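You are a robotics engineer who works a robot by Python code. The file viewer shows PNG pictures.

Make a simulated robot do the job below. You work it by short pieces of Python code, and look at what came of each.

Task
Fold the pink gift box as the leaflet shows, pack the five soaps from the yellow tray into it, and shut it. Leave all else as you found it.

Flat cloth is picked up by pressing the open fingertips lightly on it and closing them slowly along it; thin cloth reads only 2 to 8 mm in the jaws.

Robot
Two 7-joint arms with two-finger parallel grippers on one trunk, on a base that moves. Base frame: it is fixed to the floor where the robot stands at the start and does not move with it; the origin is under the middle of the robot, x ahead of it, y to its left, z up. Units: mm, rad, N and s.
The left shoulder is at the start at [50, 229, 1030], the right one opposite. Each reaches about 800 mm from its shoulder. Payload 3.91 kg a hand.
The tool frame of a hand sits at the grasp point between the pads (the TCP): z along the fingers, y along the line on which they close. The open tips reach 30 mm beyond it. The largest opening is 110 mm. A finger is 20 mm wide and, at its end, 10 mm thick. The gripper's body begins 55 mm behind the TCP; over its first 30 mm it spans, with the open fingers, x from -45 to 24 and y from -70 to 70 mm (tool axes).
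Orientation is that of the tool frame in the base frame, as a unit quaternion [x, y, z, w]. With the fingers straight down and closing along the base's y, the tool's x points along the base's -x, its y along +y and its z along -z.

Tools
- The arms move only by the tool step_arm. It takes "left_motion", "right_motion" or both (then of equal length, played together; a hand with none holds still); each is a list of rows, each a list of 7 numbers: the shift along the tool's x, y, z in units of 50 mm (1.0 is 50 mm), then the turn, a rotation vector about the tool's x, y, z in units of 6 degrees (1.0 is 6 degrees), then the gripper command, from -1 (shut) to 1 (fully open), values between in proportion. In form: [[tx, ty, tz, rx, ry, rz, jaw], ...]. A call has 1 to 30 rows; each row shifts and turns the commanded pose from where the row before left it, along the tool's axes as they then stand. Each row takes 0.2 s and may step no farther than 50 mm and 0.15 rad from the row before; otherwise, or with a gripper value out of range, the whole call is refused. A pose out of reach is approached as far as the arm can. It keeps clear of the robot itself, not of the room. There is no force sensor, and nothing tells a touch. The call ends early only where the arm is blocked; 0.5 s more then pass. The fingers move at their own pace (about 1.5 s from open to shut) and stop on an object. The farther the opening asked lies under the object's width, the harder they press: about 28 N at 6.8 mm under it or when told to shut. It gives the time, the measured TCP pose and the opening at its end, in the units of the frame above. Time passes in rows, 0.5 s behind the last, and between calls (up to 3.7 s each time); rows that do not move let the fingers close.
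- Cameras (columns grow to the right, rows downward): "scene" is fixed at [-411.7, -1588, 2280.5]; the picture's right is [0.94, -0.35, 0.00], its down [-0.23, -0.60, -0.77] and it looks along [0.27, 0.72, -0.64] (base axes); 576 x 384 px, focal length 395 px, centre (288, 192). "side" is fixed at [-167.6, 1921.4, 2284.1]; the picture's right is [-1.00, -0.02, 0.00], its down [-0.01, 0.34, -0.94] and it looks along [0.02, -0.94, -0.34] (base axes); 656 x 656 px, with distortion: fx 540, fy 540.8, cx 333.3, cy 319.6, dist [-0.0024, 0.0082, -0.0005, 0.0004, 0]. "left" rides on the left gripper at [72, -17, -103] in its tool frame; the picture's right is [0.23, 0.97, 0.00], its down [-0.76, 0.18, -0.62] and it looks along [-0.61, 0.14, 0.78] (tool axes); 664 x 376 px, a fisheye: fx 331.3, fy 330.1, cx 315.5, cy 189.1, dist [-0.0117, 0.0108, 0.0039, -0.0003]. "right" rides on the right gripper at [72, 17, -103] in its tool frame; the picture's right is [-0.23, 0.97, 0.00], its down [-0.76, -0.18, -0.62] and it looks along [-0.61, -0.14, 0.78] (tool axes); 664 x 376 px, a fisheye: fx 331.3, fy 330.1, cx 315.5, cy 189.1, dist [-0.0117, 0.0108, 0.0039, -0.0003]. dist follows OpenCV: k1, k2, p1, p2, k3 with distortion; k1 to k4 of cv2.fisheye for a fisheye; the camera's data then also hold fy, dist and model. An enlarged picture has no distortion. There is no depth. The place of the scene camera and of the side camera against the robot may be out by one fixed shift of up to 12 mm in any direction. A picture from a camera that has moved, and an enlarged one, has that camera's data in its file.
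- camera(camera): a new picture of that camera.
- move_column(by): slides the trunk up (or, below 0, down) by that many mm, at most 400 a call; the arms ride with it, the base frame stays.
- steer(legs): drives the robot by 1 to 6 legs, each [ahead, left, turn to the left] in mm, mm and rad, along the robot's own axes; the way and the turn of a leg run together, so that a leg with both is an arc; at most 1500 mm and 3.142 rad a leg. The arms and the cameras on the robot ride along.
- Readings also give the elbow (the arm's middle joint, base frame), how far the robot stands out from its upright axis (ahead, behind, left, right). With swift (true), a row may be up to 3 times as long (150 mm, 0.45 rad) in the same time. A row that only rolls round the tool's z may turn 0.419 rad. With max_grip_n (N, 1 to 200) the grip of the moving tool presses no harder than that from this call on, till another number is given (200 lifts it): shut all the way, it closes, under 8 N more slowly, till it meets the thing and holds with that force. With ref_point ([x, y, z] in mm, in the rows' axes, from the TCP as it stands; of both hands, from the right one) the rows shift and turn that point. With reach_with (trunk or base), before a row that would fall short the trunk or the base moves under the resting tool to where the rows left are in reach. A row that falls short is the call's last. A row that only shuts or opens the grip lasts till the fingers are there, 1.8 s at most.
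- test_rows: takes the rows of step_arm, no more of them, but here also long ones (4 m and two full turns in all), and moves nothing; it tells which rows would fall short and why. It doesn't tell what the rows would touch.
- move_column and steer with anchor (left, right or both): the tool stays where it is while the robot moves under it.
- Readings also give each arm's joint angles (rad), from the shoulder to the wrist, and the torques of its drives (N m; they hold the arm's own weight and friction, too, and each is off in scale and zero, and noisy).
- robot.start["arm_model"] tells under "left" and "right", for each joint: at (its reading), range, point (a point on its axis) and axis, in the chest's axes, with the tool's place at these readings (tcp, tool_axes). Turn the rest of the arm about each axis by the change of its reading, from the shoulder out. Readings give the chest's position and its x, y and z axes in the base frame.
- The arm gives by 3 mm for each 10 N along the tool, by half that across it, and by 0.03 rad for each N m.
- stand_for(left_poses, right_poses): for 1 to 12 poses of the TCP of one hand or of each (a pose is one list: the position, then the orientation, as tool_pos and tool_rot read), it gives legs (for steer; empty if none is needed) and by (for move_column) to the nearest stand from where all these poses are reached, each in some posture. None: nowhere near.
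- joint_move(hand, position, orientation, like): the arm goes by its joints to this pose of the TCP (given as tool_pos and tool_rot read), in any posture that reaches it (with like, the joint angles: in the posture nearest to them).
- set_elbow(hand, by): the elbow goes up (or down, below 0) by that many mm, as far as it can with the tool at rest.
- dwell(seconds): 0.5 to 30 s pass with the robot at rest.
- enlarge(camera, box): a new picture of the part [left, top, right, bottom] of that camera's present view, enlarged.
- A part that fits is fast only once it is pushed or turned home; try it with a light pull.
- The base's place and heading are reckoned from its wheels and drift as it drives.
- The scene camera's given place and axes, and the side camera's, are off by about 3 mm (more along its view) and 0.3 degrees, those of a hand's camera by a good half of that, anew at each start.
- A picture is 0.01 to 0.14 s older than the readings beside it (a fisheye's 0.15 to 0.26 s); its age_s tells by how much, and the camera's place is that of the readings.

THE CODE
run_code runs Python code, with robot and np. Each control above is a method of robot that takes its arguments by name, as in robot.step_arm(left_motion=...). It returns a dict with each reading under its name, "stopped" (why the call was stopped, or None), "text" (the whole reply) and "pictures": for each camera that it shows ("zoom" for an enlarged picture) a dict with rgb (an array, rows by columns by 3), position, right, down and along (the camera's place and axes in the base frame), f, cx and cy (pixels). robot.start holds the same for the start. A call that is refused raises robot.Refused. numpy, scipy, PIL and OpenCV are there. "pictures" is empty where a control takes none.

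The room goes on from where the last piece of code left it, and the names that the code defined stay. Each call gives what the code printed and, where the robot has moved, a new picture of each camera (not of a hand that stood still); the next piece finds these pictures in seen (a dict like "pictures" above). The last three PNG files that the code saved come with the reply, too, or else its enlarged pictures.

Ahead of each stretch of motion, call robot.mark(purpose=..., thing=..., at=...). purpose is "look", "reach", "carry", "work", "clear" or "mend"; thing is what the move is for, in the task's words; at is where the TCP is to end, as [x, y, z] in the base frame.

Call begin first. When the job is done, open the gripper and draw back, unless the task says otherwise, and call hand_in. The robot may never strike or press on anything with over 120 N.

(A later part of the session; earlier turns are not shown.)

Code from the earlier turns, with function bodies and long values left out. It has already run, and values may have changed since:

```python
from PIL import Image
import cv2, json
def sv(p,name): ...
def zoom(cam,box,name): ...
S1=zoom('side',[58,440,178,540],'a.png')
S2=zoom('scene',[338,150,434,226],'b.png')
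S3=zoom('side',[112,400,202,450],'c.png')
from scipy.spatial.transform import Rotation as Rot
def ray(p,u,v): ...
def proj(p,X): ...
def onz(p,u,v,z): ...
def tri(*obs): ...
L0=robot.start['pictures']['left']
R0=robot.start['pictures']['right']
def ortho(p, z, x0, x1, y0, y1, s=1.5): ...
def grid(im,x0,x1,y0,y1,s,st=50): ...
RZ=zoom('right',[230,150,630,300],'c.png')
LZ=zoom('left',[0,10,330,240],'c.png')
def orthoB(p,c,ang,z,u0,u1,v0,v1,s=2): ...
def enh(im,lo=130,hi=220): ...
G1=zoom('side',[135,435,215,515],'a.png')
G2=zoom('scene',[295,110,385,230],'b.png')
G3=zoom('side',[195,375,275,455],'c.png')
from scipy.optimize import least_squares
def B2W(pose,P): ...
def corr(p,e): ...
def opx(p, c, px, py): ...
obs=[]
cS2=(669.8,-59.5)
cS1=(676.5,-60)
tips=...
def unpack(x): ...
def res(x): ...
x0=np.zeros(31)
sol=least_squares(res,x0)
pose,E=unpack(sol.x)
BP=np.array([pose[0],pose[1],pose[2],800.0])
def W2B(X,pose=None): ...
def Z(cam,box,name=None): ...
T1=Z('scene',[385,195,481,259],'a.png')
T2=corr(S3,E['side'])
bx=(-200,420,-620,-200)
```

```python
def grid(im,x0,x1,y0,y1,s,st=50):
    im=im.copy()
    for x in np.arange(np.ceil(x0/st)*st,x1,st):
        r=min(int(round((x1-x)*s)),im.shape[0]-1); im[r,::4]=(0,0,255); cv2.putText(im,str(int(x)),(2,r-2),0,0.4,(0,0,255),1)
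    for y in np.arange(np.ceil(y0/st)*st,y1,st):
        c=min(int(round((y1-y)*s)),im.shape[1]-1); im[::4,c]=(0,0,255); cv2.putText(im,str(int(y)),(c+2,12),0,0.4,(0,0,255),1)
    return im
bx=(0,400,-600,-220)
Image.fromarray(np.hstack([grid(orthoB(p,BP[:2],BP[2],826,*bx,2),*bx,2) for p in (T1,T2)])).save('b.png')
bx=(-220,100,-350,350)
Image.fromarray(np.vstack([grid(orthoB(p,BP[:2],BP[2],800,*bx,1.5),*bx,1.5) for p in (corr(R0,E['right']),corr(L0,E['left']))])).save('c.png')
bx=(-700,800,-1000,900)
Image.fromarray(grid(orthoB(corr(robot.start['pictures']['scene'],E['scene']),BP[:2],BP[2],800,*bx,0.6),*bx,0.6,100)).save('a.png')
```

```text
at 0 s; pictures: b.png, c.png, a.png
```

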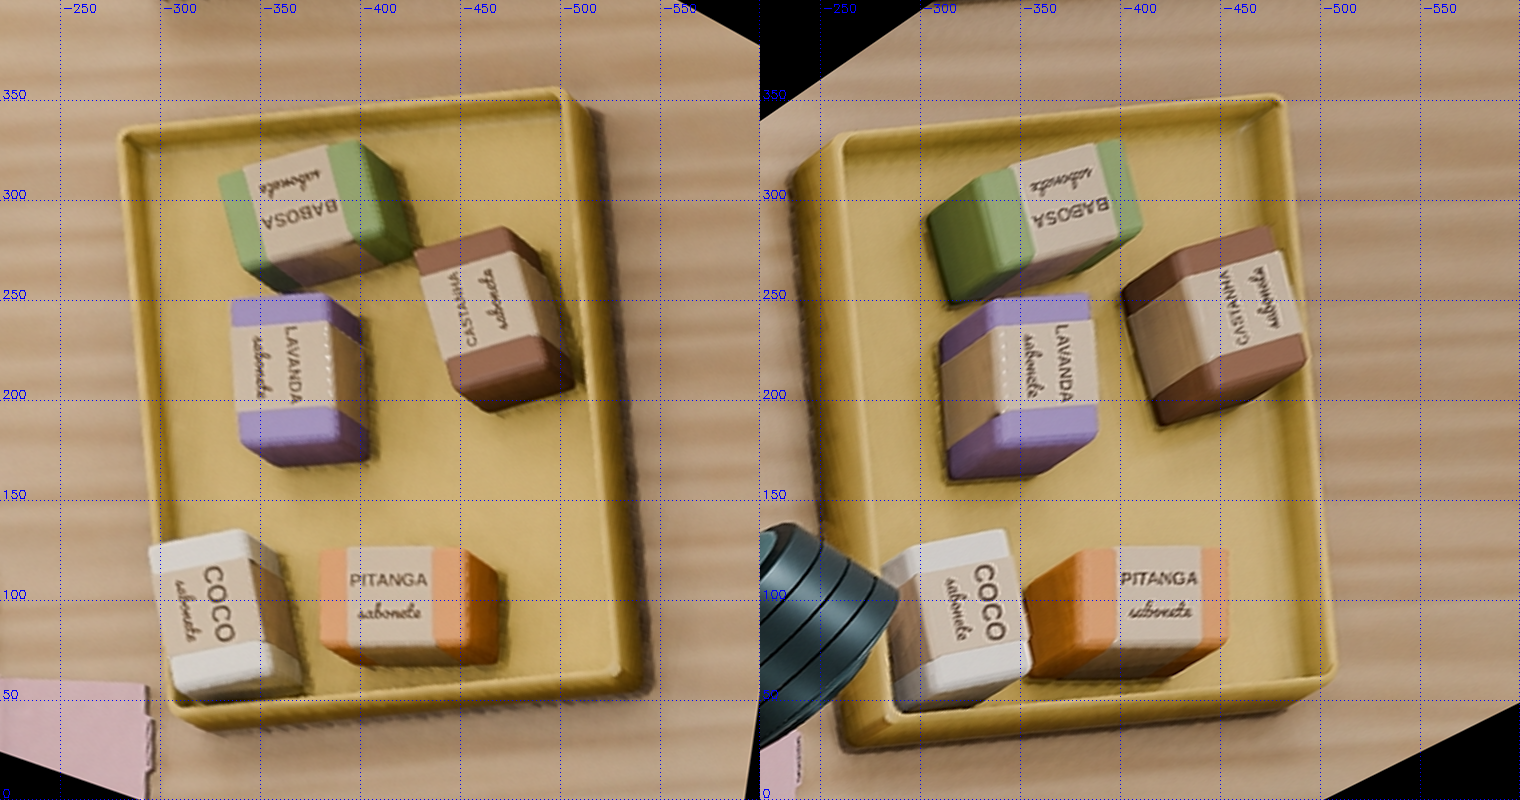

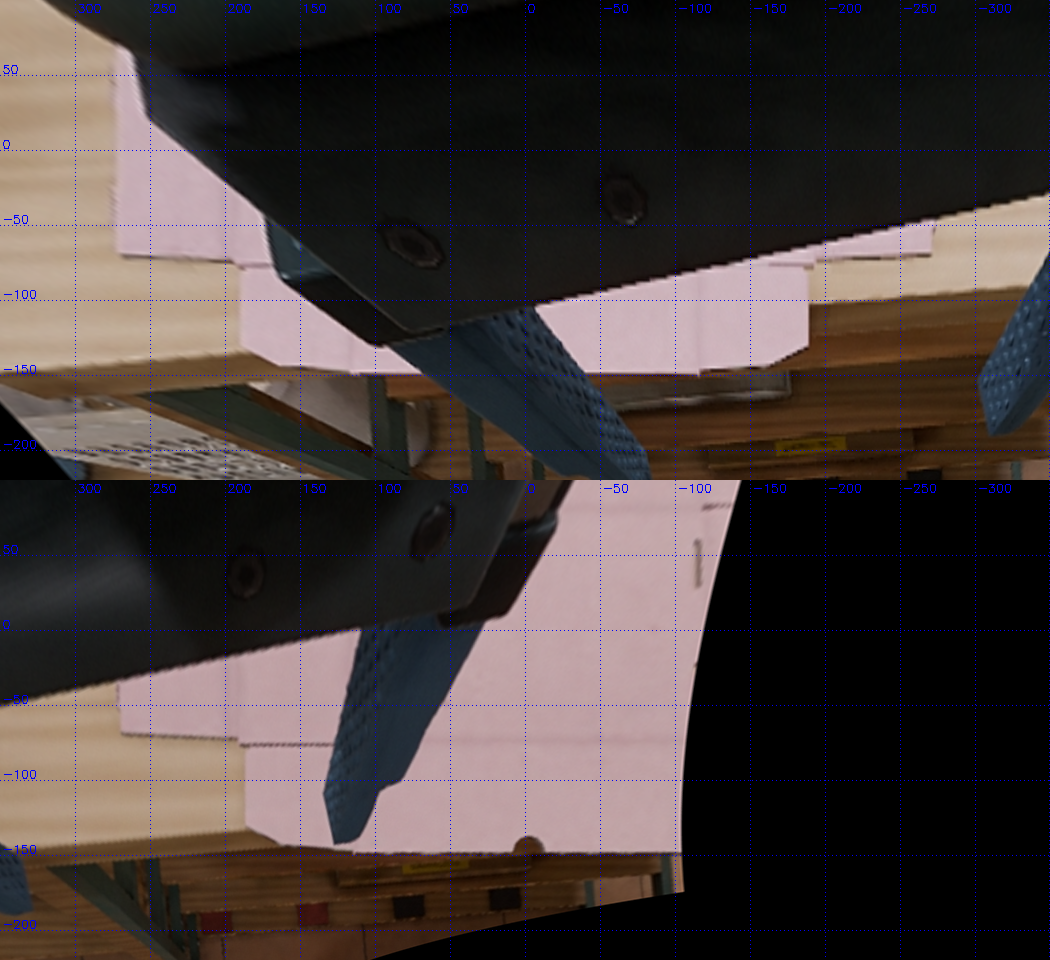

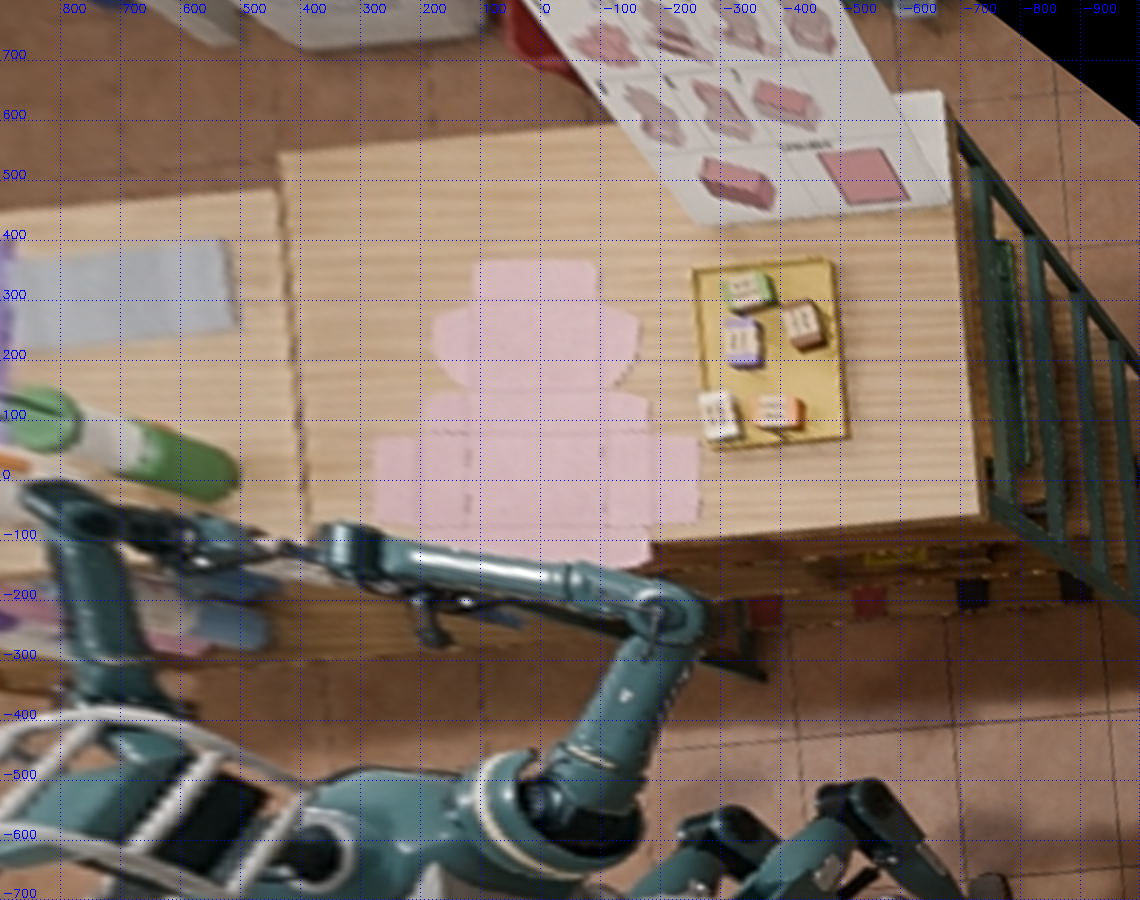

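```python
AM=robot.start['arm_model']
def fk(h,q):
    m=AM[h]; R=np.eye(3); t=np.zeros(3); pts=[]; axs=[]
    for i in range(7):
        a=np.array(m['axis'][i]); p=np.array(m['point'][i]); pts.append(R@p+t); axs.append(R@a)
        Ri=Rot.from_rotvec(a/np.linalg.norm(a)*(q[i]-m['at'][i])).as_matrix()
        t=R@(p-Ri@p)+t; R=R@Ri
    return R@np.array(m['tcp'])+t, R@np.array(m['tool_axes']).T, np.array(pts), np.array(axs)
def ik(h,P,Rm,q0,it=60):
    lo,hi=np.array(AM[h]['range']).T; q=np.clip(np.array(q0,float),lo,hi)
    for k in range(it):
        p,R,pts,axs=fk(h,q)
        e=np.r_[(P-p)/200,Rot.from_matrix(Rm@R.T).as_rotvec()]
        J=np.vstack([np.cross(axs,p-pts).T/200,axs.T])
        Ji=J.T@np.linalg.inv(J@J.T+1e-3*np.eye(6))
        m=(q-(lo+hi)/2)/((hi-lo)/2); g=-0.15*m**5*(k<it-12)
        dq=Ji@e+(np.eye(7)-Ji@J)@g
        dq*=min(1,0.3/max(1e-9,np.abs(dq).max())); q=np.clip(q+dq,lo,hi)
    p,R,pts,axs=fk(h,q)
    return q,np.linalg.norm(P-p),np.degrees(Rot.from_matrix(Rm@R.T).magnitude()),pts[3]
def unit(v): v=np.array(v,float); return v/np.linalg.norm(v)
def ori(z,x=None,y=None):
    z=unit(z)
    if x is not None:
        x=np.array(x,float); x=unit(x-z*(x@z)); y=np.cross(z,x)
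    else:
        y=np.array(y,float); y=unit(y-z*(y@z)); x=np.cross(y,z)
    return np.stack([x,y,z],1)
def rv(ax,deg): return Rot.from_rotvec(unit(ax)*np.radians(deg)).as_matrix()
def about(P,R,c,ax,deg):
    M=rv(ax,deg); c=np.array(c,float); return c+M@(np.array(P,float)-c), M@R
def sim(h,poses,stand,q0=None):
    q=AM[h]['at'] if q0 is None else q0
    for P,R in poses:
        q,e,er,el=ik(h,np.array(P)-np.array(stand),R,q); print(np.round(P),q,round(e,1),round(er,1),np.round(el))
    return q
sc=corr(robot.start['pictures']['scene'],E['scene']); sd=corr(robot.start['pictures']['side'],E['side'])
print('knee',tri((sc,275,233),(sd,266,585)))
for sy in (1,-1):
  print('R grip, tool y',sy)
  R0g=ori([np.cos(.52),np.sin(.52),0],y=[0,0,sy]); P0=[-151,-55,1.3]; print('x axis',R0g[:,0])
  sim('right',[([-200,-150,150],ori([.6,.3,-.7],y=[0,0,sy]))]+[about(P0,R0g,[-76.5,0,1.3],[0,1,0],a) for a in (0,30,60,90,120,135)],[-470,0,330])
K=Z('scene',[215,190,335,330],'a.png')
```

```text
knee (array([160.49, 138.67, 414.01]), [5.0, 5.0])
R grip, tool y 1
x axis [-0.5   0.87  0.  ]
[-200 -150  150] [ 0.81  1.72 -1.19  2.51 -2.64  1.06 -0.39] 246.3 33.1 [  34. -538.   25.]
[-151.  -55.    1.] [ 1.49 -0.4  -2.57  2.16 -2.86  2.01  1.58] 85.3 36.8 [329. -98. -40.]
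[-141.  -55.   39.] [ 1.91 -0.4  -2.57  2.44 -2.86  1.65  1.81] 68.3 19.4 [321. -98.  78.]
[-114.  -55.   66.] [ 1.09  0.85 -1.59  2.37 -2.58  1.   -0.02] 0.0 0.0 [ 245. -448. -102.]
[-77. -55.  76.] [ 1.24  0.75 -1.48  2.   -1.66  1.06 -0.38] 0.0 0.0 [ 277. -426.  -77.]
[-39. -55.  66.] [ 1.27  0.54 -1.51  1.44 -1.09  1.36 -0.65] 0.0 0.0 [ 314. -371.  -80.]
[-24. -55.  54.] [ 1.28  0.39 -1.6   1.09 -0.86  1.55 -0.75] 0.0 0.0 [ 332. -327.  -84.]
R grip, tool y -1
x axis [ 0.5  -0.87  0.  ]
[-200 -150  150] [ 0.86  2.57 -1.36  2.51 -2.86  0.32 -3.  ] 371.6 53.0 [-137. -414.  165.]
[-151.  -55.    1.] [ 2.29  2.57 -2.57  2.37 -2.86 -0.71 -3.  ] 394.0 69.2 [-131. -407. -179.]
[-141.  -55.   39.] [ 2.37  2.32 -2.57  2.51 -2.86  0.24 -3.  ] 335.0 56.6 [ -80. -464. -157.]
[-114.  -55.   66.] [ 1.59  0.75 -2.11  2.37 -2.7   0.82 -2.75] 0.0 0.0 [ 290. -427.   -6.]
[-77. -55.  76.] [ 1.43  0.75 -1.7   2.   -1.58  0.92 -3.  ] 0.1 29.5 [ 287. -426.  -37.]
[-39. -55.  66.] [ 0.88  0.4  -0.88  1.44 -1.53  1.73 -3.  ] 0.1 39.5 [ 283. -336. -175.]
[-24. -55.  54.] [ 0.9   0.24 -0.78  1.09 -1.51  1.93 -3.  ] 0.2 42.1 [ 297. -288. -179.]
at 0 s; pictures: a.png
```

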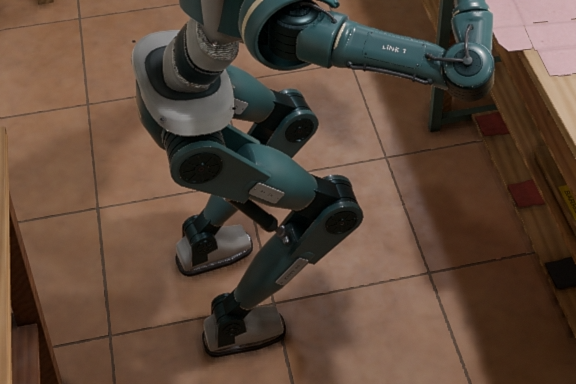

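```python
from scipy.spatial.transform import Slerp
ST=robot.start
def cur(h):
    return np.array(ST[h+'_tool_pos'],float),Rot.from_quat(ST[h+'_tool_rot']).as_matrix()
def Rz(a): return Rot.from_rotvec([0,0,a]).as_matrix()
def bw(P,R,pose=None):
    pose=BP if pose is None else pose
    return B2W(pose,P)[0],Rz(pose[2])@R
def rows_of(start,poses):
    P,R=start; out=[]
    for Q,S,j in poses:
        out.append([*(R.T@(Q-P)/50),*(Rot.from_matrix(R.T@S).as_rotvec()/np.radians(6)),float(np.clip(j/55-1,-1,1))]); P,R=Q,S
    return [[float(x) for x in r] for r in out]
def emu(h,poses,su,sv_=0,up=0,dh=0):
    # test box-frame poses as if the robot stood at (su,sv_) with the trunk up by 'up'
    L=[]
    for P,R in poses:
        M=Rz(-np.radians(dh))
        L.append((M@(np.array(P,float)-[su,sv_,up])+[0,0,800],M@R,50))
    r=robot.test_rows(**{h+'_motion':rows_of(cur(h),L)}); return r['text']
for yaw in (0,30):
  for su,up in ((-470,0),(-560,0),(-640,0)):
    a=np.radians(yaw)
    Rg=ori([np.cos(a),np.sin(a),0],y=[0,0,1]); P0=np.array([-151,-55,1.3])
    print(yaw,su,up,emu('right',[(P0-Rg[:,2]*50,Rg)]+[about(P0,Rg,[-76.5,0,1.3],[0,1,0],a) for a in (0,30,60,90,120)],su,0,up))
```

```text
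0 -470 0 right hand would fall short: row 1, 2, 3, 4 (row 1: joint 4 at its end (1 is at the shoulder); short by 161.0 mm and 1.466 rad; another posture of the arm reaches the last pose; with reach_with the robot looks for a place from which the rows are in reach)
0 -560 0 right hand would fall short: row 1, 2, 3 (row 1: joint 4 at its end (1 is at the shoulder); short by 125.0 mm and 1.274 rad; another posture of the arm reaches the last pose; with reach_with the robot looks for a place from which the rows are in reach)
0 -640 0 right hand would fall short: row 1, 2, 3, 6 (row 1: joint 4, 5 at its end (1 is at the shoulder); short by 82.0 mm and 0.803 rad; no clear posture reaches the last pose from here; it does with the base 200.0 mm ahead and 0.0 to the left; with reach_with the robot looks for a place from which the rows are in reach)
30 -470 0 right hand would fall short: row 1, 2, 3, 4 (row 1: joint 4 at its end (1 is at the shoulder); short by 137.0 mm and 1.152 rad; another posture of the arm reaches the last pose; with reach_with the robot looks for a place from which the rows are in reach)
30 -560 0 right hand would fall short: row 1, 3, 4, 5, 6 (row 1: joint 4 at its end (1 is at the shoulder); short by 91.0 mm and 0.873 rad; another posture of the arm reaches the last pose; with reach_with the robot looks for a place from which the rows are in reach)
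30 -640 0 right hand would fall short: row 6 (row 6: the arm is stretched; short by 10.0 mm and 0.122 rad; no clear posture reaches the last pose from here; it does with the base 100.0 mm ahead and 0.0 to the left; it does with the tool turned by [0.227, -0.314, -0.349] rad about the base axes; with reach_with the robot looks for a place from which the rows are in reach)
at 0 s; pictures: scene, side
```

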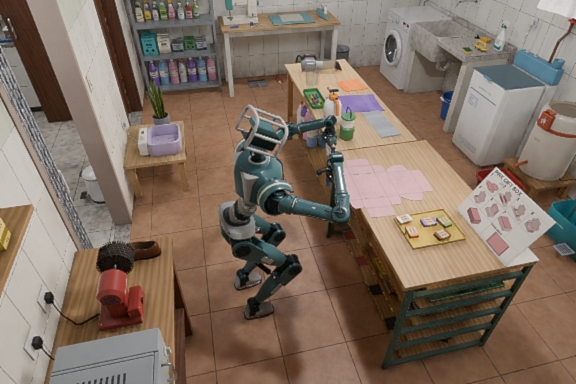

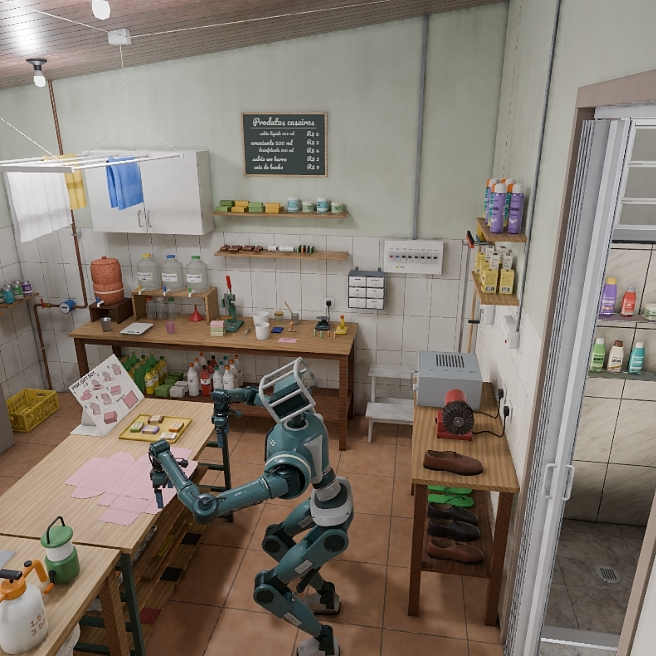

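```python
ZC={h:fk(h,np.zeros(7)) for h in ('left','right')}
for h in ZC: print(h,*ZC[h],sep='\n')
```

```text
left
[  49.9   228.87 -799.97]
[[-1.  0. -0.]
 [ 0.  1. -0.]
 [ 0. -0. -1.]]
[[  50.    164.6     0.  ]
 [  50.    229.      0.  ]
 [  50.04  228.96  -92.96]
 [  69.97  228.9  -309.98]
 [  49.88  228.94 -405.96]
 [  49.91  228.89 -609.97]
 [  49.9   228.88 -664.97]]
[[ 0. -1.  0.]
 [ 1.  0. -0.]
 [ 0.  0.  1.]
 [-0. -1.  0.]
 [ 0.  0.  1.]
 [-0. -1.  0.]
 [ 0.  0.  1.]]
right
[  50.05 -229.12 -800.04]
[[-1.  0.  0.]
 [ 0.  1. -0.]
 [-0. -0. -1.]]
[[  50.   -164.6     0.  ]
 [  50.   -229.      0.  ]
 [  49.96 -228.98  -92.96]
 [  69.98 -228.97 -310.01]
 [  50.01 -229.03 -406.  ]
 [  50.05 -229.02 -610.04]
 [  50.05 -229.03 -665.04]]
[[ 0. -1.  0.]
 [-1.  0.  0.]
 [ 0.  0. -1.]
 [-0. -1. -0.]
 [ 0.  0. -1.]
 [ 0. -1.  0.]
 [ 0. -0. -1.]]
at 0 s; pictures: none, as the robot has not moved
```

```python
import warnings; warnings.filterwarnings('ignore')
T0=np.diag([-1.,1,-1]); LO,HI=np.array(AM['left']['range']).T
PSI=np.radians(np.arange(-180,180,4))
def ikall(h,P,R):
    sg=1 if h=='left' else -1
    S=np.array([50,229*sg,0.]); W=np.array(P,float)-190*R[:,2]-S; d=np.linalg.norm(W)
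    a=np.hypot(20,310); b=np.hypot(20,300); off=np.arctan2(20,310)+np.arctan2(20,300)
    c=(d*d-a*a-b*b)/(2*a*b)
    if abs(c)>1: return None
    q4=np.arccos(c)+off
    R4=Rot.from_rotvec([0,-q4,0]); e0=np.array([20,0,-310.]); w0=e0+R4.apply([-20,0,-300.])
    n=W/d; dn=unit(np.array([0,0,-1.])+n*n[2]); n0=w0/d; p0=unit(e0-n0*(e0@n0))
    Rb=Rot.from_matrix(np.stack([n,dn,np.cross(n,dn)],1)@np.stack([n0,p0,np.cross(n0,p0)],1).T)
    R3=Rot.from_rotvec(np.outer(PSI*sg,n))*Rb
    e=R3.as_euler('YXZ'); sh=np.stack([-e[:,0],sg*e[:,1],sg*e[:,2]],1)
    wrap=lambda x:(x+np.pi)%(2*np.pi)-np.pi
    sh2=np.stack([wrap(sh[:,0]+np.pi),wrap(np.pi-sh[:,1]),wrap(sh[:,2]+np.pi)],1)
    w=((R3*R4).inv()*Rot.from_matrix(R@T0)).as_euler('ZYZ'); w1=np.stack([sg*w[:,0],-w[:,1],sg*w[:,2]],1)
    w2=np.stack([wrap(w1[:,0]+np.pi),-w1[:,1],wrap(w1[:,2]+np.pi)],1)
    Q=np.vstack([np.c_[s,np.full(len(PSI),q4),ww] for s in (sh,sh2) for ww in (w1,w2)])
    EL=np.tile(S+R3.apply(e0),(4,1))
    mg=np.minimum(Q-LO,HI-Q).min(1)
    return Q,EL,mg
def report(h,P,R,stand,name=''):
    r=ikall(h,np.array(P,float)-stand,R)
    if r is None: print(name,'too far',np.linalg.norm(np.array(P,float)-stand-190*R[:,2]-[50,229*(1 if h=='left' else -1),0]).round()); return
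    Q,EL,mg=r; n=len(PSI); s=name
    for b in (0,1):
        sl=slice(b*n,(b+1)*n); ok=(mg[sl]>0.03)
        if ok.any():
            i=np.argmax(mg[sl]); idx=np.where(ok)[0]; runs=np.split(idx,np.where(np.diff(idx)>1)[0]+1)
            s+=' | q6%s psi %s best %.2f %s'%('-+'[b],','.join('%d..%d'%(np.degrees(PSI[r_[0]]),np.degrees(PSI[r_[-1]])) for r_ in runs),mg[sl][i],np.round(Q[sl][i],1))
    print(s)
for h in ('left','right'):
    P,R=cur(h); Q,EL,mg=ikall(h,P-[1,0,1030],R); i=np.argmin(np.abs(Q-ST[h+'_joint angles']).sum(1)); print(Q[i],EL[i],np.degrees(PSI[i%len(PSI)]))
for stand in ([-470,0,230],[-470,0,380],[-560,0,230]):
  for yaw in (0,30):
    for sy in (1,-1):
      print(stand,yaw,sy); a=np.radians(yaw)
      Rg=ori([np.cos(a),np.sin(a),0],y=[0,0,sy]); P0=np.array([-151,-55,1.3])
      for an in (0,45,90,125): report('right',*about(P0,Rg,[-76.5,0,1.3],[0,1,0],an),np.array(stand),str(an))
```

```text
[ 1.43  0.56 -1.01  1.43  1.37 -2.03  0.79] [321.07 378.32 -26.94] 64.0
[ 1.51  0.76 -1.05  2.03 -1.39  2.01 -1.83] [ 287.74 -428.88   -5.5 ] 72.0
[-470, 0, 230] 0 1
0 | q6- psi -64..-64,-48..36 best 0.19 [-0.4  0.2 -0.9  2.3 -1.6 -0.8  2.8] | q6+ psi -64..52 best 0.26 [-0.7 -0.1 -0.6  2.3  1.3  0.4 -0.2]
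45 | q6- psi -16..-4,84..176 best 0.04 [-0.1 -0.3 -0.8  2.5 -0.8 -1.8  1.7] | q6+ psi -16..-4,84..176 best 0.04 [-0.1 -0.3 -0.8  2.5  2.4  1.8 -1.4]
90 | q6- psi 108..156 best 0.25 [ 2.3  0.2 -2.3  1.9  2.2 -1.   2.7] | q6+ psi 68..156 best 0.61 [ 1.9  0.4 -1.8  1.9 -1.3  1.4 -0.2]
125 | q6- psi 84..144 best 0.34 [ 1.9  0.2 -2.1  1.2  2.5 -1.6  2.4] | q6+ psi 84..148 best 0.37 [ 1.9  0.2 -2.1  1.2 -0.6  1.6 -0.8]
[-470, 0, 230] 0 -1
0 | q6- psi -64..52 best 0.26 [-0.7 -0.1 -0.6  2.3 -1.9 -0.4 -0.2] | q6+ psi -64..-64,-48..36 best 0.19 [-0.4  0.2 -0.9  2.3  1.6  0.8  2.8]
45 | q6- psi -16..-4,84..176 best 0.04 [-0.1 -0.3 -0.8  2.5 -0.8 -1.8 -1.4] | q6+ psi -16..-4,84..176 best 0.04 [-0.1 -0.3 -0.8  2.5  2.4  1.8  1.7]
90 | q6- psi 68..156 best 0.61 [ 1.9  0.4 -1.8  1.9  1.8 -1.4 -0.2] | q6+ psi 108..156 best 0.25 [ 2.3  0.2 -2.3  1.9 -0.9  1.   2.7]
125 | q6- psi 84..144 best 0.34 [ 1.9  0.2 -2.1  1.2  2.5 -1.6 -0.8] | q6+ psi 84..148 best 0.37 [ 1.9  0.2 -2.1  1.2 -0.6  1.6  2.4]
[-470, 0, 230] 30 1
0 | q6- psi -48..32,76..104 best 0.13 [-0.8 -0.2 -0.2  2.4  1.1 -0.5  0.1] | q6+ psi -36..-12,-4..104 best 0.13 [-0.7 -0.  -0.3  2.4 -2.1  0.4 -2.8]
45
90 | q6- psi 32..140 best 0.38 [ 2.1  0.7 -2.1  2.   2.1 -0.7  2.6] | q6+ psi 32..140 best 0.47 [ 1.1  0.7 -1.   2.  -1.6  1.5 -0.3]
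125 | q6- psi 44..124 best 0.47 [ 1.6  0.5 -1.7  1.4  2.4 -1.4  2.5] | q6+ psi 44..140 best 0.66 [ 1.7  0.5 -1.9  1.4 -0.6  1.4 -0.7]
[-470, 0, 230] 30 -1
0 | q6- psi -36..104 best 0.13 [-0.7 -0.  -0.3  2.4  1.  -0.4 -2.8] | q6+ psi -48..-12,-4..32,76..104 best 0.13 [-0.8 -0.2 -0.2  2.4 -2.   0.5  0.1]
45
90 | q6- psi 32..140 best 0.47 [ 1.1  0.7 -1.   2.   1.5 -1.5 -0.3] | q6+ psi 32..140 best 0.38 [ 2.1  0.7 -2.1  2.  -1.   0.7  2.6]
125 | q6- psi 44..124 best 0.53 [ 1.5  0.5 -1.5  1.4  2.3 -1.5 -0.6] | q6+ psi 44..140 best 0.60 [ 1.7  0.5 -1.9  1.4 -0.6  1.3  2.4]
[-470, 0, 380] 0 1
0 | q6- psi -56..64 best 0.37 [-0.6 -0.  -0.6  1.7 -2.3 -0.7 -2.6] | q6+ psi -68..64 best 0.77 [-0.1  0.4 -1.2  1.7  1.5  1.2  0.2]
45 | q6- psi -40..44,68..136 best 0.28 [-0.3 -0.1 -0.7  2.2 -0.6 -1.3  2. ] | q6+ psi -40..32,100..136 best 0.28 [-0.3 -0.1 -0.7  2.2  2.5  1.3 -1.1]
90 | q6- psi 44..80,140..144 best 0.17 [ 0.9  0.4 -1.1  1.8  1.  -1.8  2.8] | q6+ psi 44..144 best 0.67 [ 1.5  0.4 -1.8  1.8 -1.7  1.3 -0.1]
125 | q6- psi 59..144 best 0.47 [ 1.5  0.1 -2.   1.   2.2 -1.5  2.3] | q6+ psi 59..144 best 0.47 [ 1.5  0.1 -2.   1.  -0.9  1.5 -0.8]
[-470, 0, 380] 0 -1
0 | q6- psi -56..64 best 0.77 [-0.1  0.4 -1.2  1.7 -1.6 -1.2  0.2] | q6+ psi -68..64 best 0.37 [-0.6 -0.  -0.6  1.7  0.9  0.7 -2.6]
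45 | q6- psi -40..136 best 0.28 [-0.3 -0.1 -0.7  2.2 -0.6 -1.3 -1.1] | q6+ psi -40..32,100..136 best 0.28 [-0.3 -0.1 -0.7  2.2  2.5  1.3  2. ]
90 | q6- psi 44..144 best 0.67 [ 1.5  0.4 -1.8  1.8  1.4 -1.3 -0.1] | q6+ psi 44..80,140..144 best 0.17 [ 0.9  0.4 -1.1  1.8 -2.2  1.8  2.8]
125 | q6- psi 59..144 best 0.47 [ 1.5  0.1 -2.   1.   2.2 -1.5 -0.8] | q6+ psi 59..144 best 0.47 [ 1.5  0.1 -2.   1.  -0.9  1.5  2.3]
[-470, 0, 380] 30 1
0 | q6- psi -52..-16,0..104 best 0.60 [-0.4  0.5 -0.7  1.8 -2.3 -0.4 -2.3] | q6+ psi -52..104 best 0.67 [-0.5  0.3 -0.6  1.8  0.4  0.3  1.2]
45 | q6- psi -32..59,80..119 best 0.21 [-0.4 -0.1 -0.2  2.3  0.3 -1.1  1.4]
90 | q6- psi 4..136 best 0.48 [ 0.5  0.5 -0.8  1.9  1.1 -1.5  2.5] | q6+ psi 4..136 best 0.58 [ 0.6  0.6 -0.9  1.9 -2.   1.4 -0.6]
125 | q6- psi 28..128 best 0.67 [ 1.3  0.5 -1.7  1.2  2.2 -1.3  2.3] | q6+ psi 28..140 best 0.74 [ 1.4  0.4 -1.8  1.2 -0.8  1.3 -0.9]
[-470, 0, 380] 30 -1
0 | q6- psi -52..-16,0..104 best 0.67 [-0.3  0.5 -0.8  1.8 -2.2 -0.5  0.7] | q6+ psi -52..104 best 0.67 [-0.5  0.3 -0.6  1.8  0.4  0.3 -2. ]
45 | q6- psi -32..119 best 0.21 [-0.4 -0.1 -0.2  2.3  0.3 -1.1 -1.7]
90 | q6- psi 4..136 best 0.58 [ 0.6  0.6 -0.9  1.9  1.2 -1.4 -0.6] | q6+ psi 4..136 best 0.48 [ 0.5  0.5 -0.8  1.9 -2.1  1.5  2.5]
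125 | q6- psi 28..128 best 0.67 [ 1.3  0.5 -1.7  1.2  2.2 -1.3 -0.8] | q6+ psi 28..140 best 0.72 [ 1.4  0.4 -1.8  1.2 -0.8  1.3  2.3]
[-560, 0, 230] 0 1
0 | q6- psi -40..40,76..88 best 0.38 [-0.3  0.  -0.7  2.1 -1.3 -0.7  2.6] | q6+ psi -40..88 best 0.39 [-0.3  0.  -0.7  2.1  1.8  0.7 -0.5]
45 | q6- psi -12..24,44..64,92..164 best 0.28 [ 1.9  0.4 -2.   2.2  0.8 -1.4 -2.7] | q6+ psi -12..8,56..164 best 0.28 [ 1.4  0.5 -1.6  2.2 -2.5  1.7  0.1]
90 | q6- psi 64..152 best 0.39 [ 2.1  0.2 -2.2  1.5  2.1 -1.2  2.6] | q6+ psi 64..152 best 0.65 [ 1.9  0.3 -1.9  1.5 -1.2  1.4 -0.5]
125
[-560, 0, 230] 0 -1
0 | q6- psi -40..88 best 0.39 [-0.3  0.  -0.7  2.1 -1.3 -0.7 -0.5] | q6+ psi -40..40,76..88 best 0.38 [-0.3  0.  -0.7  2.1  1.8  0.7  2.6]
45 | q6- psi -12..24,44..164 best 0.28 [ 1.4  0.5 -1.6  2.2  0.6 -1.7  0.1] | q6+ psi -12..8,56..64,92..164 best 0.28 [ 1.9  0.4 -2.   2.2 -2.3  1.4 -2.7]
90 | q6- psi 64..152 best 0.65 [ 1.9  0.3 -1.9  1.5  1.9 -1.4 -0.5] | q6+ psi 64..152 best 0.39 [ 2.1  0.2 -2.2  1.5 -1.   1.2  2.6]
125
[-560, 0, 230] 30 1
0 | q6- psi -32..48,76..119 best 0.31 [-0.4 -0.1 -0.3  2.2  0.7 -0.4  0.7] | q6+ psi -32..0,20..119 best 0.31 [-0.4 -0.1 -0.3  2.2 -2.4  0.4 -2.4]
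45 | q6- psi -16..76,100..136 best 0.20 [ 0.2 -0.2 -0.2  2.3  0.2 -1.7  1.7] | q6+ psi 0..124 best 0.20 [ 0.4  0.3 -0.5  2.3 -2.6  1.5 -0.9]
90 | q6- psi 28..136 best 0.58 [ 1.9  0.6 -1.9  1.7  2.1 -0.9  2.4] | q6+ psi 28..140 best 0.85 [ 1.6  0.6 -1.6  1.7 -1.2  1.1 -0.6]
125 | q6- psi 48..119 best 0.36 [ 1.6  0.3 -1.8  0.8  2.5 -1.7  2.3] | q6+ psi 48..144 best 0.43 [ 1.7  0.2 -2.1  0.8 -0.4  1.6 -1. ]
[-560, 0, 230] 30 -1
0 | q6- psi -32..119 best 0.31 [-0.4 -0.1 -0.3  2.2  0.7 -0.4 -2.4] | q6+ psi -32..0,20..48,76..119 best 0.31 [-0.4 -0.1 -0.3  2.2 -2.4  0.4  0.7]
45 | q6- psi -16..136 best 0.20 [ 0.2 -0.2 -0.2  2.3  0.2 -1.7 -1.5] | q6+ psi 0..76,100..124 best 0.20 [ 0.4  0.3 -0.5  2.3 -2.6  1.5  2.2]
90 | q6- psi 28..136 best 0.85 [ 1.6  0.6 -1.6  1.7  1.9 -1.1 -0.6] | q6+ psi 28..140 best 0.58 [ 1.9  0.6 -1.9  1.7 -1.   0.9  2.4]
125 | q6- psi 48..119 best 0.36 [ 1.6  0.3 -1.8  0.8  2.5 -1.7 -0.9] | q6+ psi 48..144 best 0.43 [ 1.7  0.2 -2.1  0.8 -0.4  1.6  2.1]
at 0 s; pictures: none, as the robot has not moved
```

```python
CMD={h:[*cur(h),110.] for h in ('left','right')}
def seg(a,b,mm=35,rad=0.12,n=None):
    (P,R,j),(Q,S,k)=a,b
    w=Rot.from_matrix(R.T@S).as_rotvec()
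    if n is None: n=int(max(1,np.ceil(np.linalg.norm(Q-P)/mm),np.ceil(np.linalg.norm(w)/rad)))
    return [(P+(Q-P)*t,R@Rot.from_rotvec(w*t).as_matrix(),j+(k-j)*t) for t in np.arange(1,n+1)/n]
def path(h,keys,start=None,frame=True):
    # keys: (P,R,jaw[,mm[,rad]]) in the box frame; returns base-frame poses, one per row
    a=tuple(CMD[h]) if start is None else start; out=[]
    for k in keys:
        P,R=bw(k[0],k[1]) if frame else (np.array(k[0],float),k[1])
        b=(P,R,a[2] if k[2] is None else k[2]); out+=seg(a,b,*k[3:]); a=b
    return out
def smooth(start,L,it=1):
    # round the corners a little, ends fixed
    P=np.array([start[0]]+[p[0] for p in L])
    for _ in range(it): P[1:-1]=(P[:-2]+2*P[1:-1]+P[2:])/4
    return [(P[i+1],L[i][1],L[i][2]) for i in range(len(L))]
def hold(h,n,jaw=None,start=None):
    a=tuple(CMD[h]) if start is None else start
    return [(a[0],a[1],a[2] if jaw is None else jaw)]*n
def show():
    for h in ('left','right'):
        P,R=cur(h); print(h,'B',W2B(P)[0].round(1),'err',(Rz(-BP[2])@(P-CMD[h][0])).round(1),np.degrees(Rz(-BP[2])@Rot.from_matrix(R@CMD[h][1].T).as_rotvec()).round(1),'jaw',ST[h+'_gripper_width'],'q',np.round(ST[h+'_joint angles'],2),'elb',W2B(ST[h+'_elbow'])[0].round())
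    print('t',ST['clock'],'base',ST['robot x, y, heading'],'chest',ST['chest position'])
def test(left=None,right=None):
    ok=True
    for h,L in (('left',left),('right',right)):
        if L:
            k=int(np.ceil(len(L)/30)); LL=L[::-1][::k][::-1]
            t=robot.test_rows(**{h+'_motion':rows_of(CMD[h][:2],LL)})['text']; print('test',h,len(L),'/',k,t); ok&=('fall short' not in t)
    return ok
def go(left=None,right=None,**kw):
    global ST
    M={h:list(L) for h,L in (('left',left),('right',right)) if L}
    n=max(len(L) for L in M.values())
    for h in M: M[h]+=[M[h][-1]]*(n-len(M[h]))
    k=int(np.ceil(n/30)); cuts=[round(i*n/k) for i in range(k+1)]
    for a,b in zip(cuts[:-1],cuts[1:]):
        ST=robot.step_arm(**{h+'_motion':rows_of(CMD[h][:2],L[a:b]) for h,L in M.items()},**kw)
        for h,L in M.items(): CMD[h]=list(L[b-1])
        if ST['stopped']:
            print('STOPPED',a,b,ST['stopped']); print(ST['text'])
            for h in M: CMD[h][:2]=cur(h)
            show(); return False
    show(); return True
def mark(purpose,thing,L): robot.mark(purpose=purpose,thing=thing,at=[round(float(x),1) for x in L[-1][0]])
V=np.array([0,1.,0]); U=np.array([1.,0,0]); Wv=np.array([0,0,1.])
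for yaw in (15,22,30):
    a=np.radians(yaw)
    Rg=ori([np.cos(a),np.sin(a),0],y=[0,0,1]); P0=np.array([-122,-55,1.3])-Rg[:,2]*30
    L=path('right',[(P0-Rg[:,2]*55,Rg,36),(P0,Rg,36)]+[(*about(P0,Rg,[-76.5,0,1.3],V,an),0) for an in range(15,106,15)])
    print(yaw); test(right=L)
```

```text
15
test right 41 / 2 right hand would fall short: row 7, 8, 9, 10, 11, 12, 13, 14 (row 7: joint 5 at its end (1 is at the shoulder); short by 18.0 mm and 0.175 rad; another posture of the arm reaches the last pose; with reach_with the robot looks for a place from which the rows are in reach)
22
test right 40 / 2 right hand would fall short: row 6, 7, 8, 9, 10, 11, 12, 13, 14, 15 (row 6: joint 5 at its end (1 is at the shoulder); short by 5.0 mm and 0.052 rad; another posture of the arm reaches the last pose; with reach_with the robot looks for a place from which the rows are in reach)
30
test right 40 / 2 right hand would fall short: row 9, 10, 11, 12, 13, 14, 15, 16, 17, 18, 19, 20 (row 9: the arm would meet the robot's body; short by 24.0 mm and 0.07 rad; another posture of the arm reaches the last pose; with reach_with the robot looks for a place from which the rows are in reach)
at 0 s; pictures: scene, side
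```

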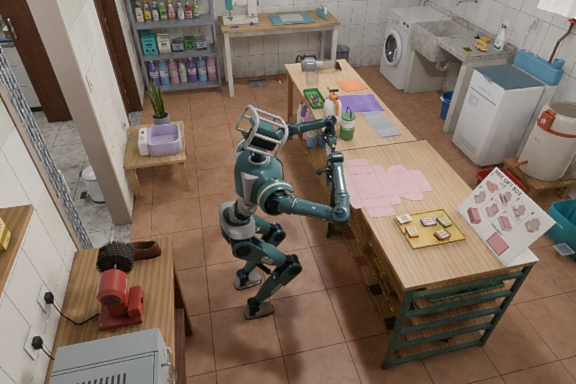

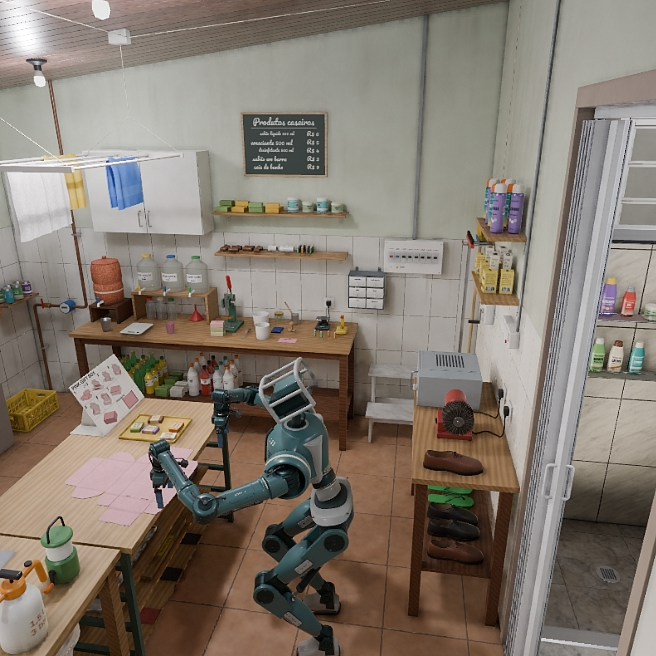

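```python
def qline(h,L,chest,heading=0,psi=70,br=1,every=2):
    M=Rz(-heading)
    for P,R,j in L[::every]:
        r=ikall(h,M@(P-chest),M@R)
        if r is None: print('far'); continue
        Q,EL,mg=r; i=br*len(PSI)+np.argmin(np.abs(np.degrees(PSI)-psi)); print(W2B(P)[0].round(),Q[i].round(2),EL[i].round(),mg[i].round(2))
for vg in (-55,-85):
  for yaw in (25,35,45):
    a=np.radians(yaw)
    Rg=ori([np.cos(a),np.sin(a),0],y=[0,0,1]); P0=np.array([-122,vg,1.3])-Rg[:,2]*30
    L=path('right',[(P0-Rg[:,2]*45,Rg,36),(P0,Rg,36)]+[(*about(P0,Rg,[-76.5,0,1.3],V,an),0) for an in range(15,106,15)])
    print(vg,yaw); test(right=L)
    if yaw==35 and vg==-55: qline('right',L,np.array([1,0,1030]))
```

```text
-55 25
test right 40 / 2 right hand would fall short: row 7, 8, 9, 10, 11, 12, 13, 14, 15, 16, 17, 18, 19, 20 (row 7: the arm would meet the robot's body; short by 13.0 mm and 0.122 rad; another posture of the arm reaches the last pose; with reach_with the robot looks for a place from which the rows are in reach)
-55 35
test right 39 / 2 right hand would fall short: row 12, 13, 14, 15, 16, 17, 18, 19, 20 (row 12: the arm would meet the robot's body; short by 12.0 mm and 0.175 rad; another posture of the arm reaches the last pose; with reach_with the robot looks for a place from which the rows are in reach)
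[-266. -186.  156.] [ 1.4   0.77 -0.96  2.07 -1.47  1.96 -1.8 ] [ 282. -433.  -29.] 0.04
[-255. -174.  136.] [ 1.29  0.86 -0.92  2.16 -1.59  1.74 -1.75] [ 259. -454.  -48.] 0.27
[-244. -163.  115.] [ 1.13  0.94 -0.87  2.24 -1.75  1.51 -1.67] [ 233. -470.  -71.] 0.27
[-233. -151.   94.] [ 0.94  0.99 -0.82  2.31 -1.96  1.27 -1.56] [ 206. -480.  -97.] 0.21
[-222. -139.   74.] [ 0.74  1.   -0.8   2.34 -2.24  1.03 -1.41] [ 181. -483. -123.] 0.17
[-211. -127.   53.] [ 0.58  0.98 -0.84  2.33 -2.63  0.81 -1.15] [ 162. -479. -146.] 0.19
[-200. -116.   32.] [ 0.51  0.94 -0.96  2.26  3.11  0.66 -0.7 ] [ 156. -469. -166.] -0.25
[-189. -104.   12.] [ 0.52  0.86 -1.13  2.14  2.51  0.68 -0.13] [ 165. -452. -183.] 0.35
[-165.  -85.    1.] [ 0.61  0.76 -1.24  1.99  2.3   0.75  0.12] [ 190. -430. -191.] 0.52
[-146.  -72.    7.] [ 0.69  0.73 -1.24  1.96  2.51  0.74  0.03] [ 210. -421. -184.] 0.35
[-144.  -72.   19.] [ 0.75  0.75 -1.2   2.02  2.88  0.78 -0.13] [ 219. -426. -171.] -0.01
[-140.  -72.   31.] [ 0.83  0.75 -1.16  2.04 -3.06  0.83 -0.26] [ 231. -427. -156.] -0.2
[-133.  -72.   41.] [ 0.91  0.74 -1.12  2.02 -2.74  0.9  -0.35] [ 245. -426. -141.] 0.12
[-126.  -72.   51.] [ 0.99  0.73 -1.09  1.95 -2.45  0.96 -0.42] [ 259. -422. -125.] 0.41
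[-116.  -72.   58.] [ 1.08  0.7  -1.08  1.85 -2.19  1.03 -0.49] [ 273. -416. -109.] 0.66
[-106.  -72.   64.] [ 1.16  0.67 -1.08  1.71 -1.96  1.09 -0.56] [ 287. -407.  -94.] 0.8
[-95. -72.  69.] [ 1.23  0.62 -1.1   1.55 -1.75  1.18 -0.62] [ 301. -394.  -80.] 0.83
[-83. -72.  71.] [ 1.29  0.55 -1.12  1.35 -1.57  1.27 -0.69] [ 315. -376.  -68.] 0.74
[-70. -72.  71.] [ 1.34  0.47 -1.14  1.11 -1.42  1.38 -0.76] [ 330. -352.  -56.] 0.63
[-58. -72.  69.] [ 1.4   0.34 -1.16  0.81 -1.3   1.52 -0.84] [ 345. -317.  -43.] 0.49
-55 45
test right 39 / 2 every row is in reach
-85 25
test right 40 / 2 right hand would fall short: row 8, 9, 10, 11, 12, 13, 14, 15, 16, 17, 18, 19, 20 (row 8: the arm would meet the robot's body; short by 8.0 mm and 0.087 rad; another posture of the arm reaches the last pose; with reach_with the robot looks for a place from which the rows are in reach)
-85 35
test right 39 / 2 every row is in reach
-85 45
test right 39 / 2 every row is in reach
at 0 s; pictures: scene, side
```

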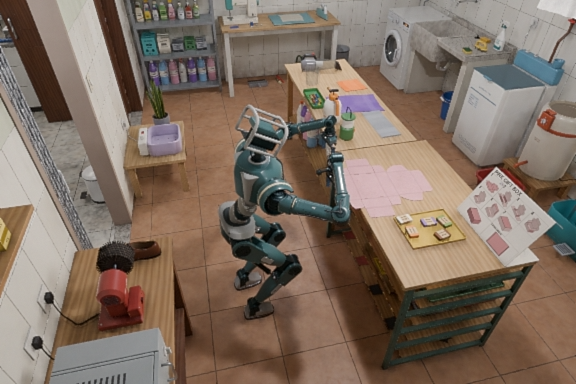

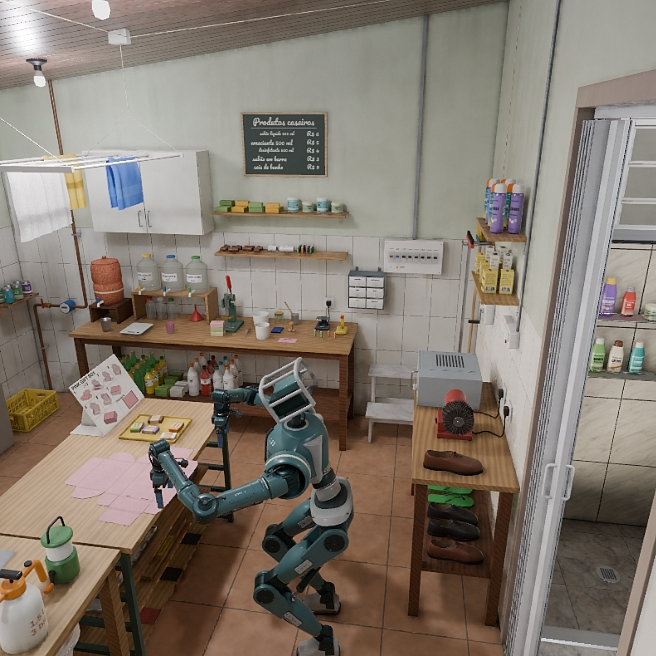

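```python
a=np.radians(45)
Rg=ori([np.cos(a),np.sin(a),0],y=[0,0,1]); Pg=np.array([-126,-55,1.3])-Rg[:,2]*30
L=path('right',[(Pg-Rg[:,2]*50,Rg,36)])
L2=path('right',[(Pg,Rg,36,20)]+[(*about(Pg,Rg,[-76.5,0,1.3],V,an),0) for an in range(12,121,12)],start=L[-1])
if test(right=L+L2) or test(right=L+L2[:-2]):
    mark('reach','pink gift box, front wall',L+L2[:3])
    go(right=L)
```

```text
test right 39 / 2 right hand would fall short: row 20 (row 20: the arm is stretched; short by 3.0 mm and 0.035 rad; no clear posture reaches the last pose from here; it does with the base 100.0 mm ahead and 0.0 to the left; it does with the tool turned by [0.122, -0.297, -0.419] rad about the base axes; with reach_with the robot looks for a place from which the rows are in reach)
test right 37 / 2 every row is in reach
left B [-205.3  204.2  141.7] err [0. 0. 0.] [0. 0. 0.] jaw 110.1 q [ 1.45  0.56 -1.04  1.42  1.39 -2.01  0.79] elb [-445.  336.  204.]
right B [-183.1 -112.3    1.4] err [-0.5 -0.7  0.1] [-0.3 -0.1  0.3] jaw 35.9 q [ 0.03  0.56 -0.46  2.03 -2.88  0.2  -1.33] elb [-523. -465.  -37.]
t 3.7 base [0.7, 4.0, 0.004] chest [0.2, -0.1, 1028.7]
at 4 s; pictures: scene, right, side
```

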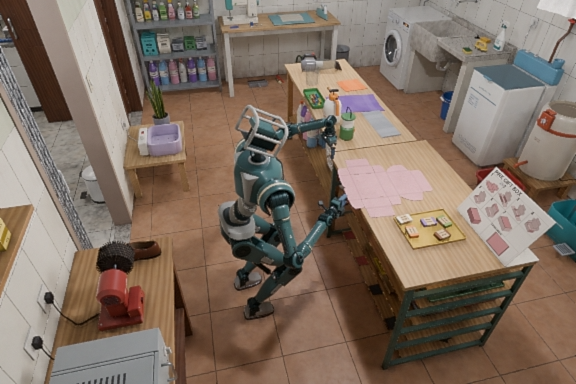

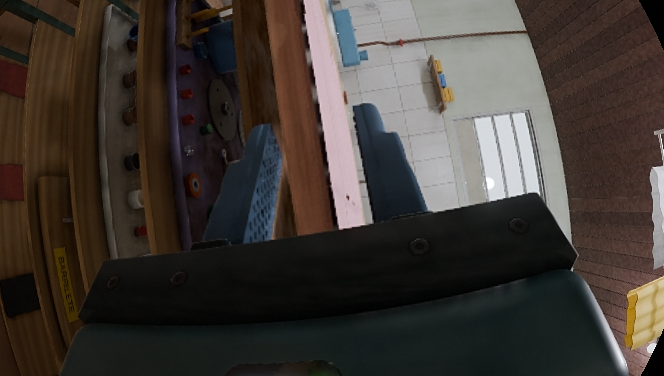

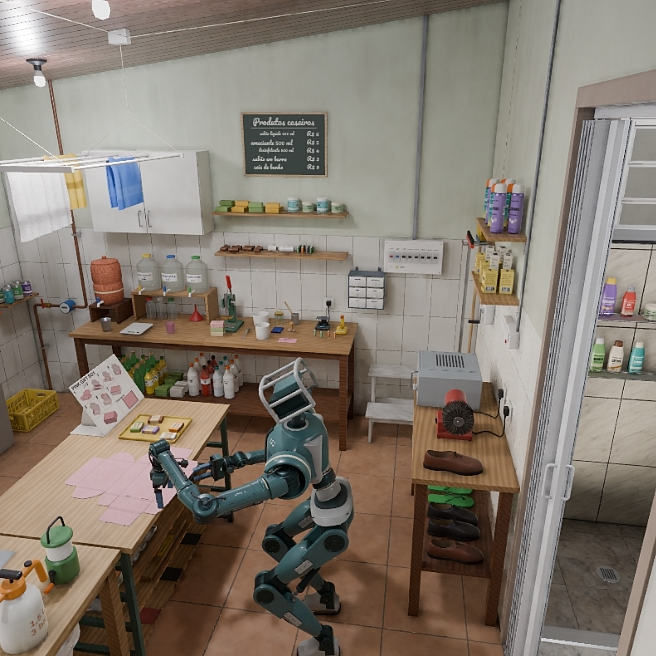

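```python
TH=2.6
def model(A={},pose=None,off=None):
    # returns dict of panel outlines (mid-plane) in the box frame; A: fold angles in degrees
    g=lambda k:A.get(k,0); out={}
    def H(c,ax,deg):
        M=np.eye(4); R=rv(ax,deg); c=np.array([c[0],c[1],TH/2]); M[:3,:3]=R; M[:3,3]=c-R@c; return M
    def put(n,M,pts):
        p=np.array([[a,b,TH/2,1] for a,b in pts]); out[n]=(M@p.T).T[:,:3]
    B=np.eye(4) if off is None else off
    put('base',B,[(-76.5,-117),(-76.5,117),(76.5,117),(76.5,-117)])
    F=B@H((-76.5,0),V,g('f')); K=B@H((76.5,0),-V,g('b')); Ld=K@H((149.5,0),-V,g('lid'))
    put('f',F,[(-76.5,-114),(-150,-114),(-150,114),(-76.5,114)])
    put('b',K,[(76.5,-114),(149.5,-114),(149.5,114),(76.5,114)])
    put('lid',Ld,[(149.5,-106.5),(299,-106.5),(299,106.5),(149.5,106.5)])
    put('t',Ld@H((299,0),-V,g('t')),[(299,-103),(348,-103),(361,-97),(366,-85),(366,85),(361,97),(348,103),(299,103)])
    for s,n in ((1,'L'),(-1,'R')):
        for sg,M,nm in ((-1,F,'ef'),(1,K,'eb')):
            put(nm+n,M@H((0,114*s),U*s,g(nm+n)),[(sg*80,114*s),(sg*80,186.5*s),(sg*131,186.5*s),(sg*144,163*s),(sg*147,114*s)])
        O=B@H((0,117*s),U*s,g('o'+n)); M1=O@H((0,191*s),U*s,g('m'+n)); I=M1@H((0,198*s),U*s,g('i'+n))
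        put('o'+n,O,[(-77.5,117*s),(-77.5,191*s),(77.5,191*s),(77.5,117*s)])
        put('i'+n,I,[(-73.5,198*s),(-70.5,269*s),(70.5,269*s),(73.5,198*s)])
        put('d'+n,Ld@H((0,106.5*s),U*s,g('d'+n)),[(152,106.5*s),(157,126*s),(178,150*s),(214,171*s),(269,171*s),(292,106.5*s)])
        for u0 in (-56,25): put('s%d'%u0+n,B,[(u0,108*s),(u0,114*s),(u0+31,114*s),(u0+31,108*s)])
    return out
def over(p,A={},name=None,pose=None,off=None,extra=[],k=1.5,only=None):
    pose=BP if pose is None else pose
    im=cv2.resize(p['rgb'],None,fx=k,fy=k,interpolation=cv2.INTER_CUBIC)
    polys=[v for n,v in model(A,off=off).items() if only is None or n in only]+[np.array(e,float) for e in extra]
    for v in polys:
        d=np.vstack([np.linspace(a,b,max(2,int(np.linalg.norm(b-a)/5))) for a,b in zip(v,np.roll(v,-1,0))])
        X=B2W(pose,d); ok=(X-p['position'])@p['along']>5
        for x,y in (proj(p,X[ok])+0.5)*k-0.5:
            if -5<x<3000 and -5<y<3000: cv2.circle(im,(int(round(x)),int(round(y))),1,(0,90,255),-1)
    if name: Image.fromarray(im).save(name)
    return im
def ZB(cam,c=(0,0,40),r=190,name=None):
    p=corr(robot.start['pictures'][cam],E[cam]); X=B2W(BP,c); u,v=proj(p,X)[0]; s=r*p['f']/((X[0]-p['position'])@p['along'])
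    a=1.5 if cam=='scene' else 1
    return Z(cam,[round(u-s*a),round(v-s),round(u+s*a),round(v+s)],name)
p=robot.enlarge(camera='right',box=[240,60,420,240])['pictures']['zoom']
over(p,{},'a.png',extra=[[(-119-.084*v,v,0) for v in (-300,300)]])
p=ZB('scene',(-60,-60,0),140); over(p,{},'b.png',k=2)
```

```text
at 4 s; pictures: a.png, b.png
```

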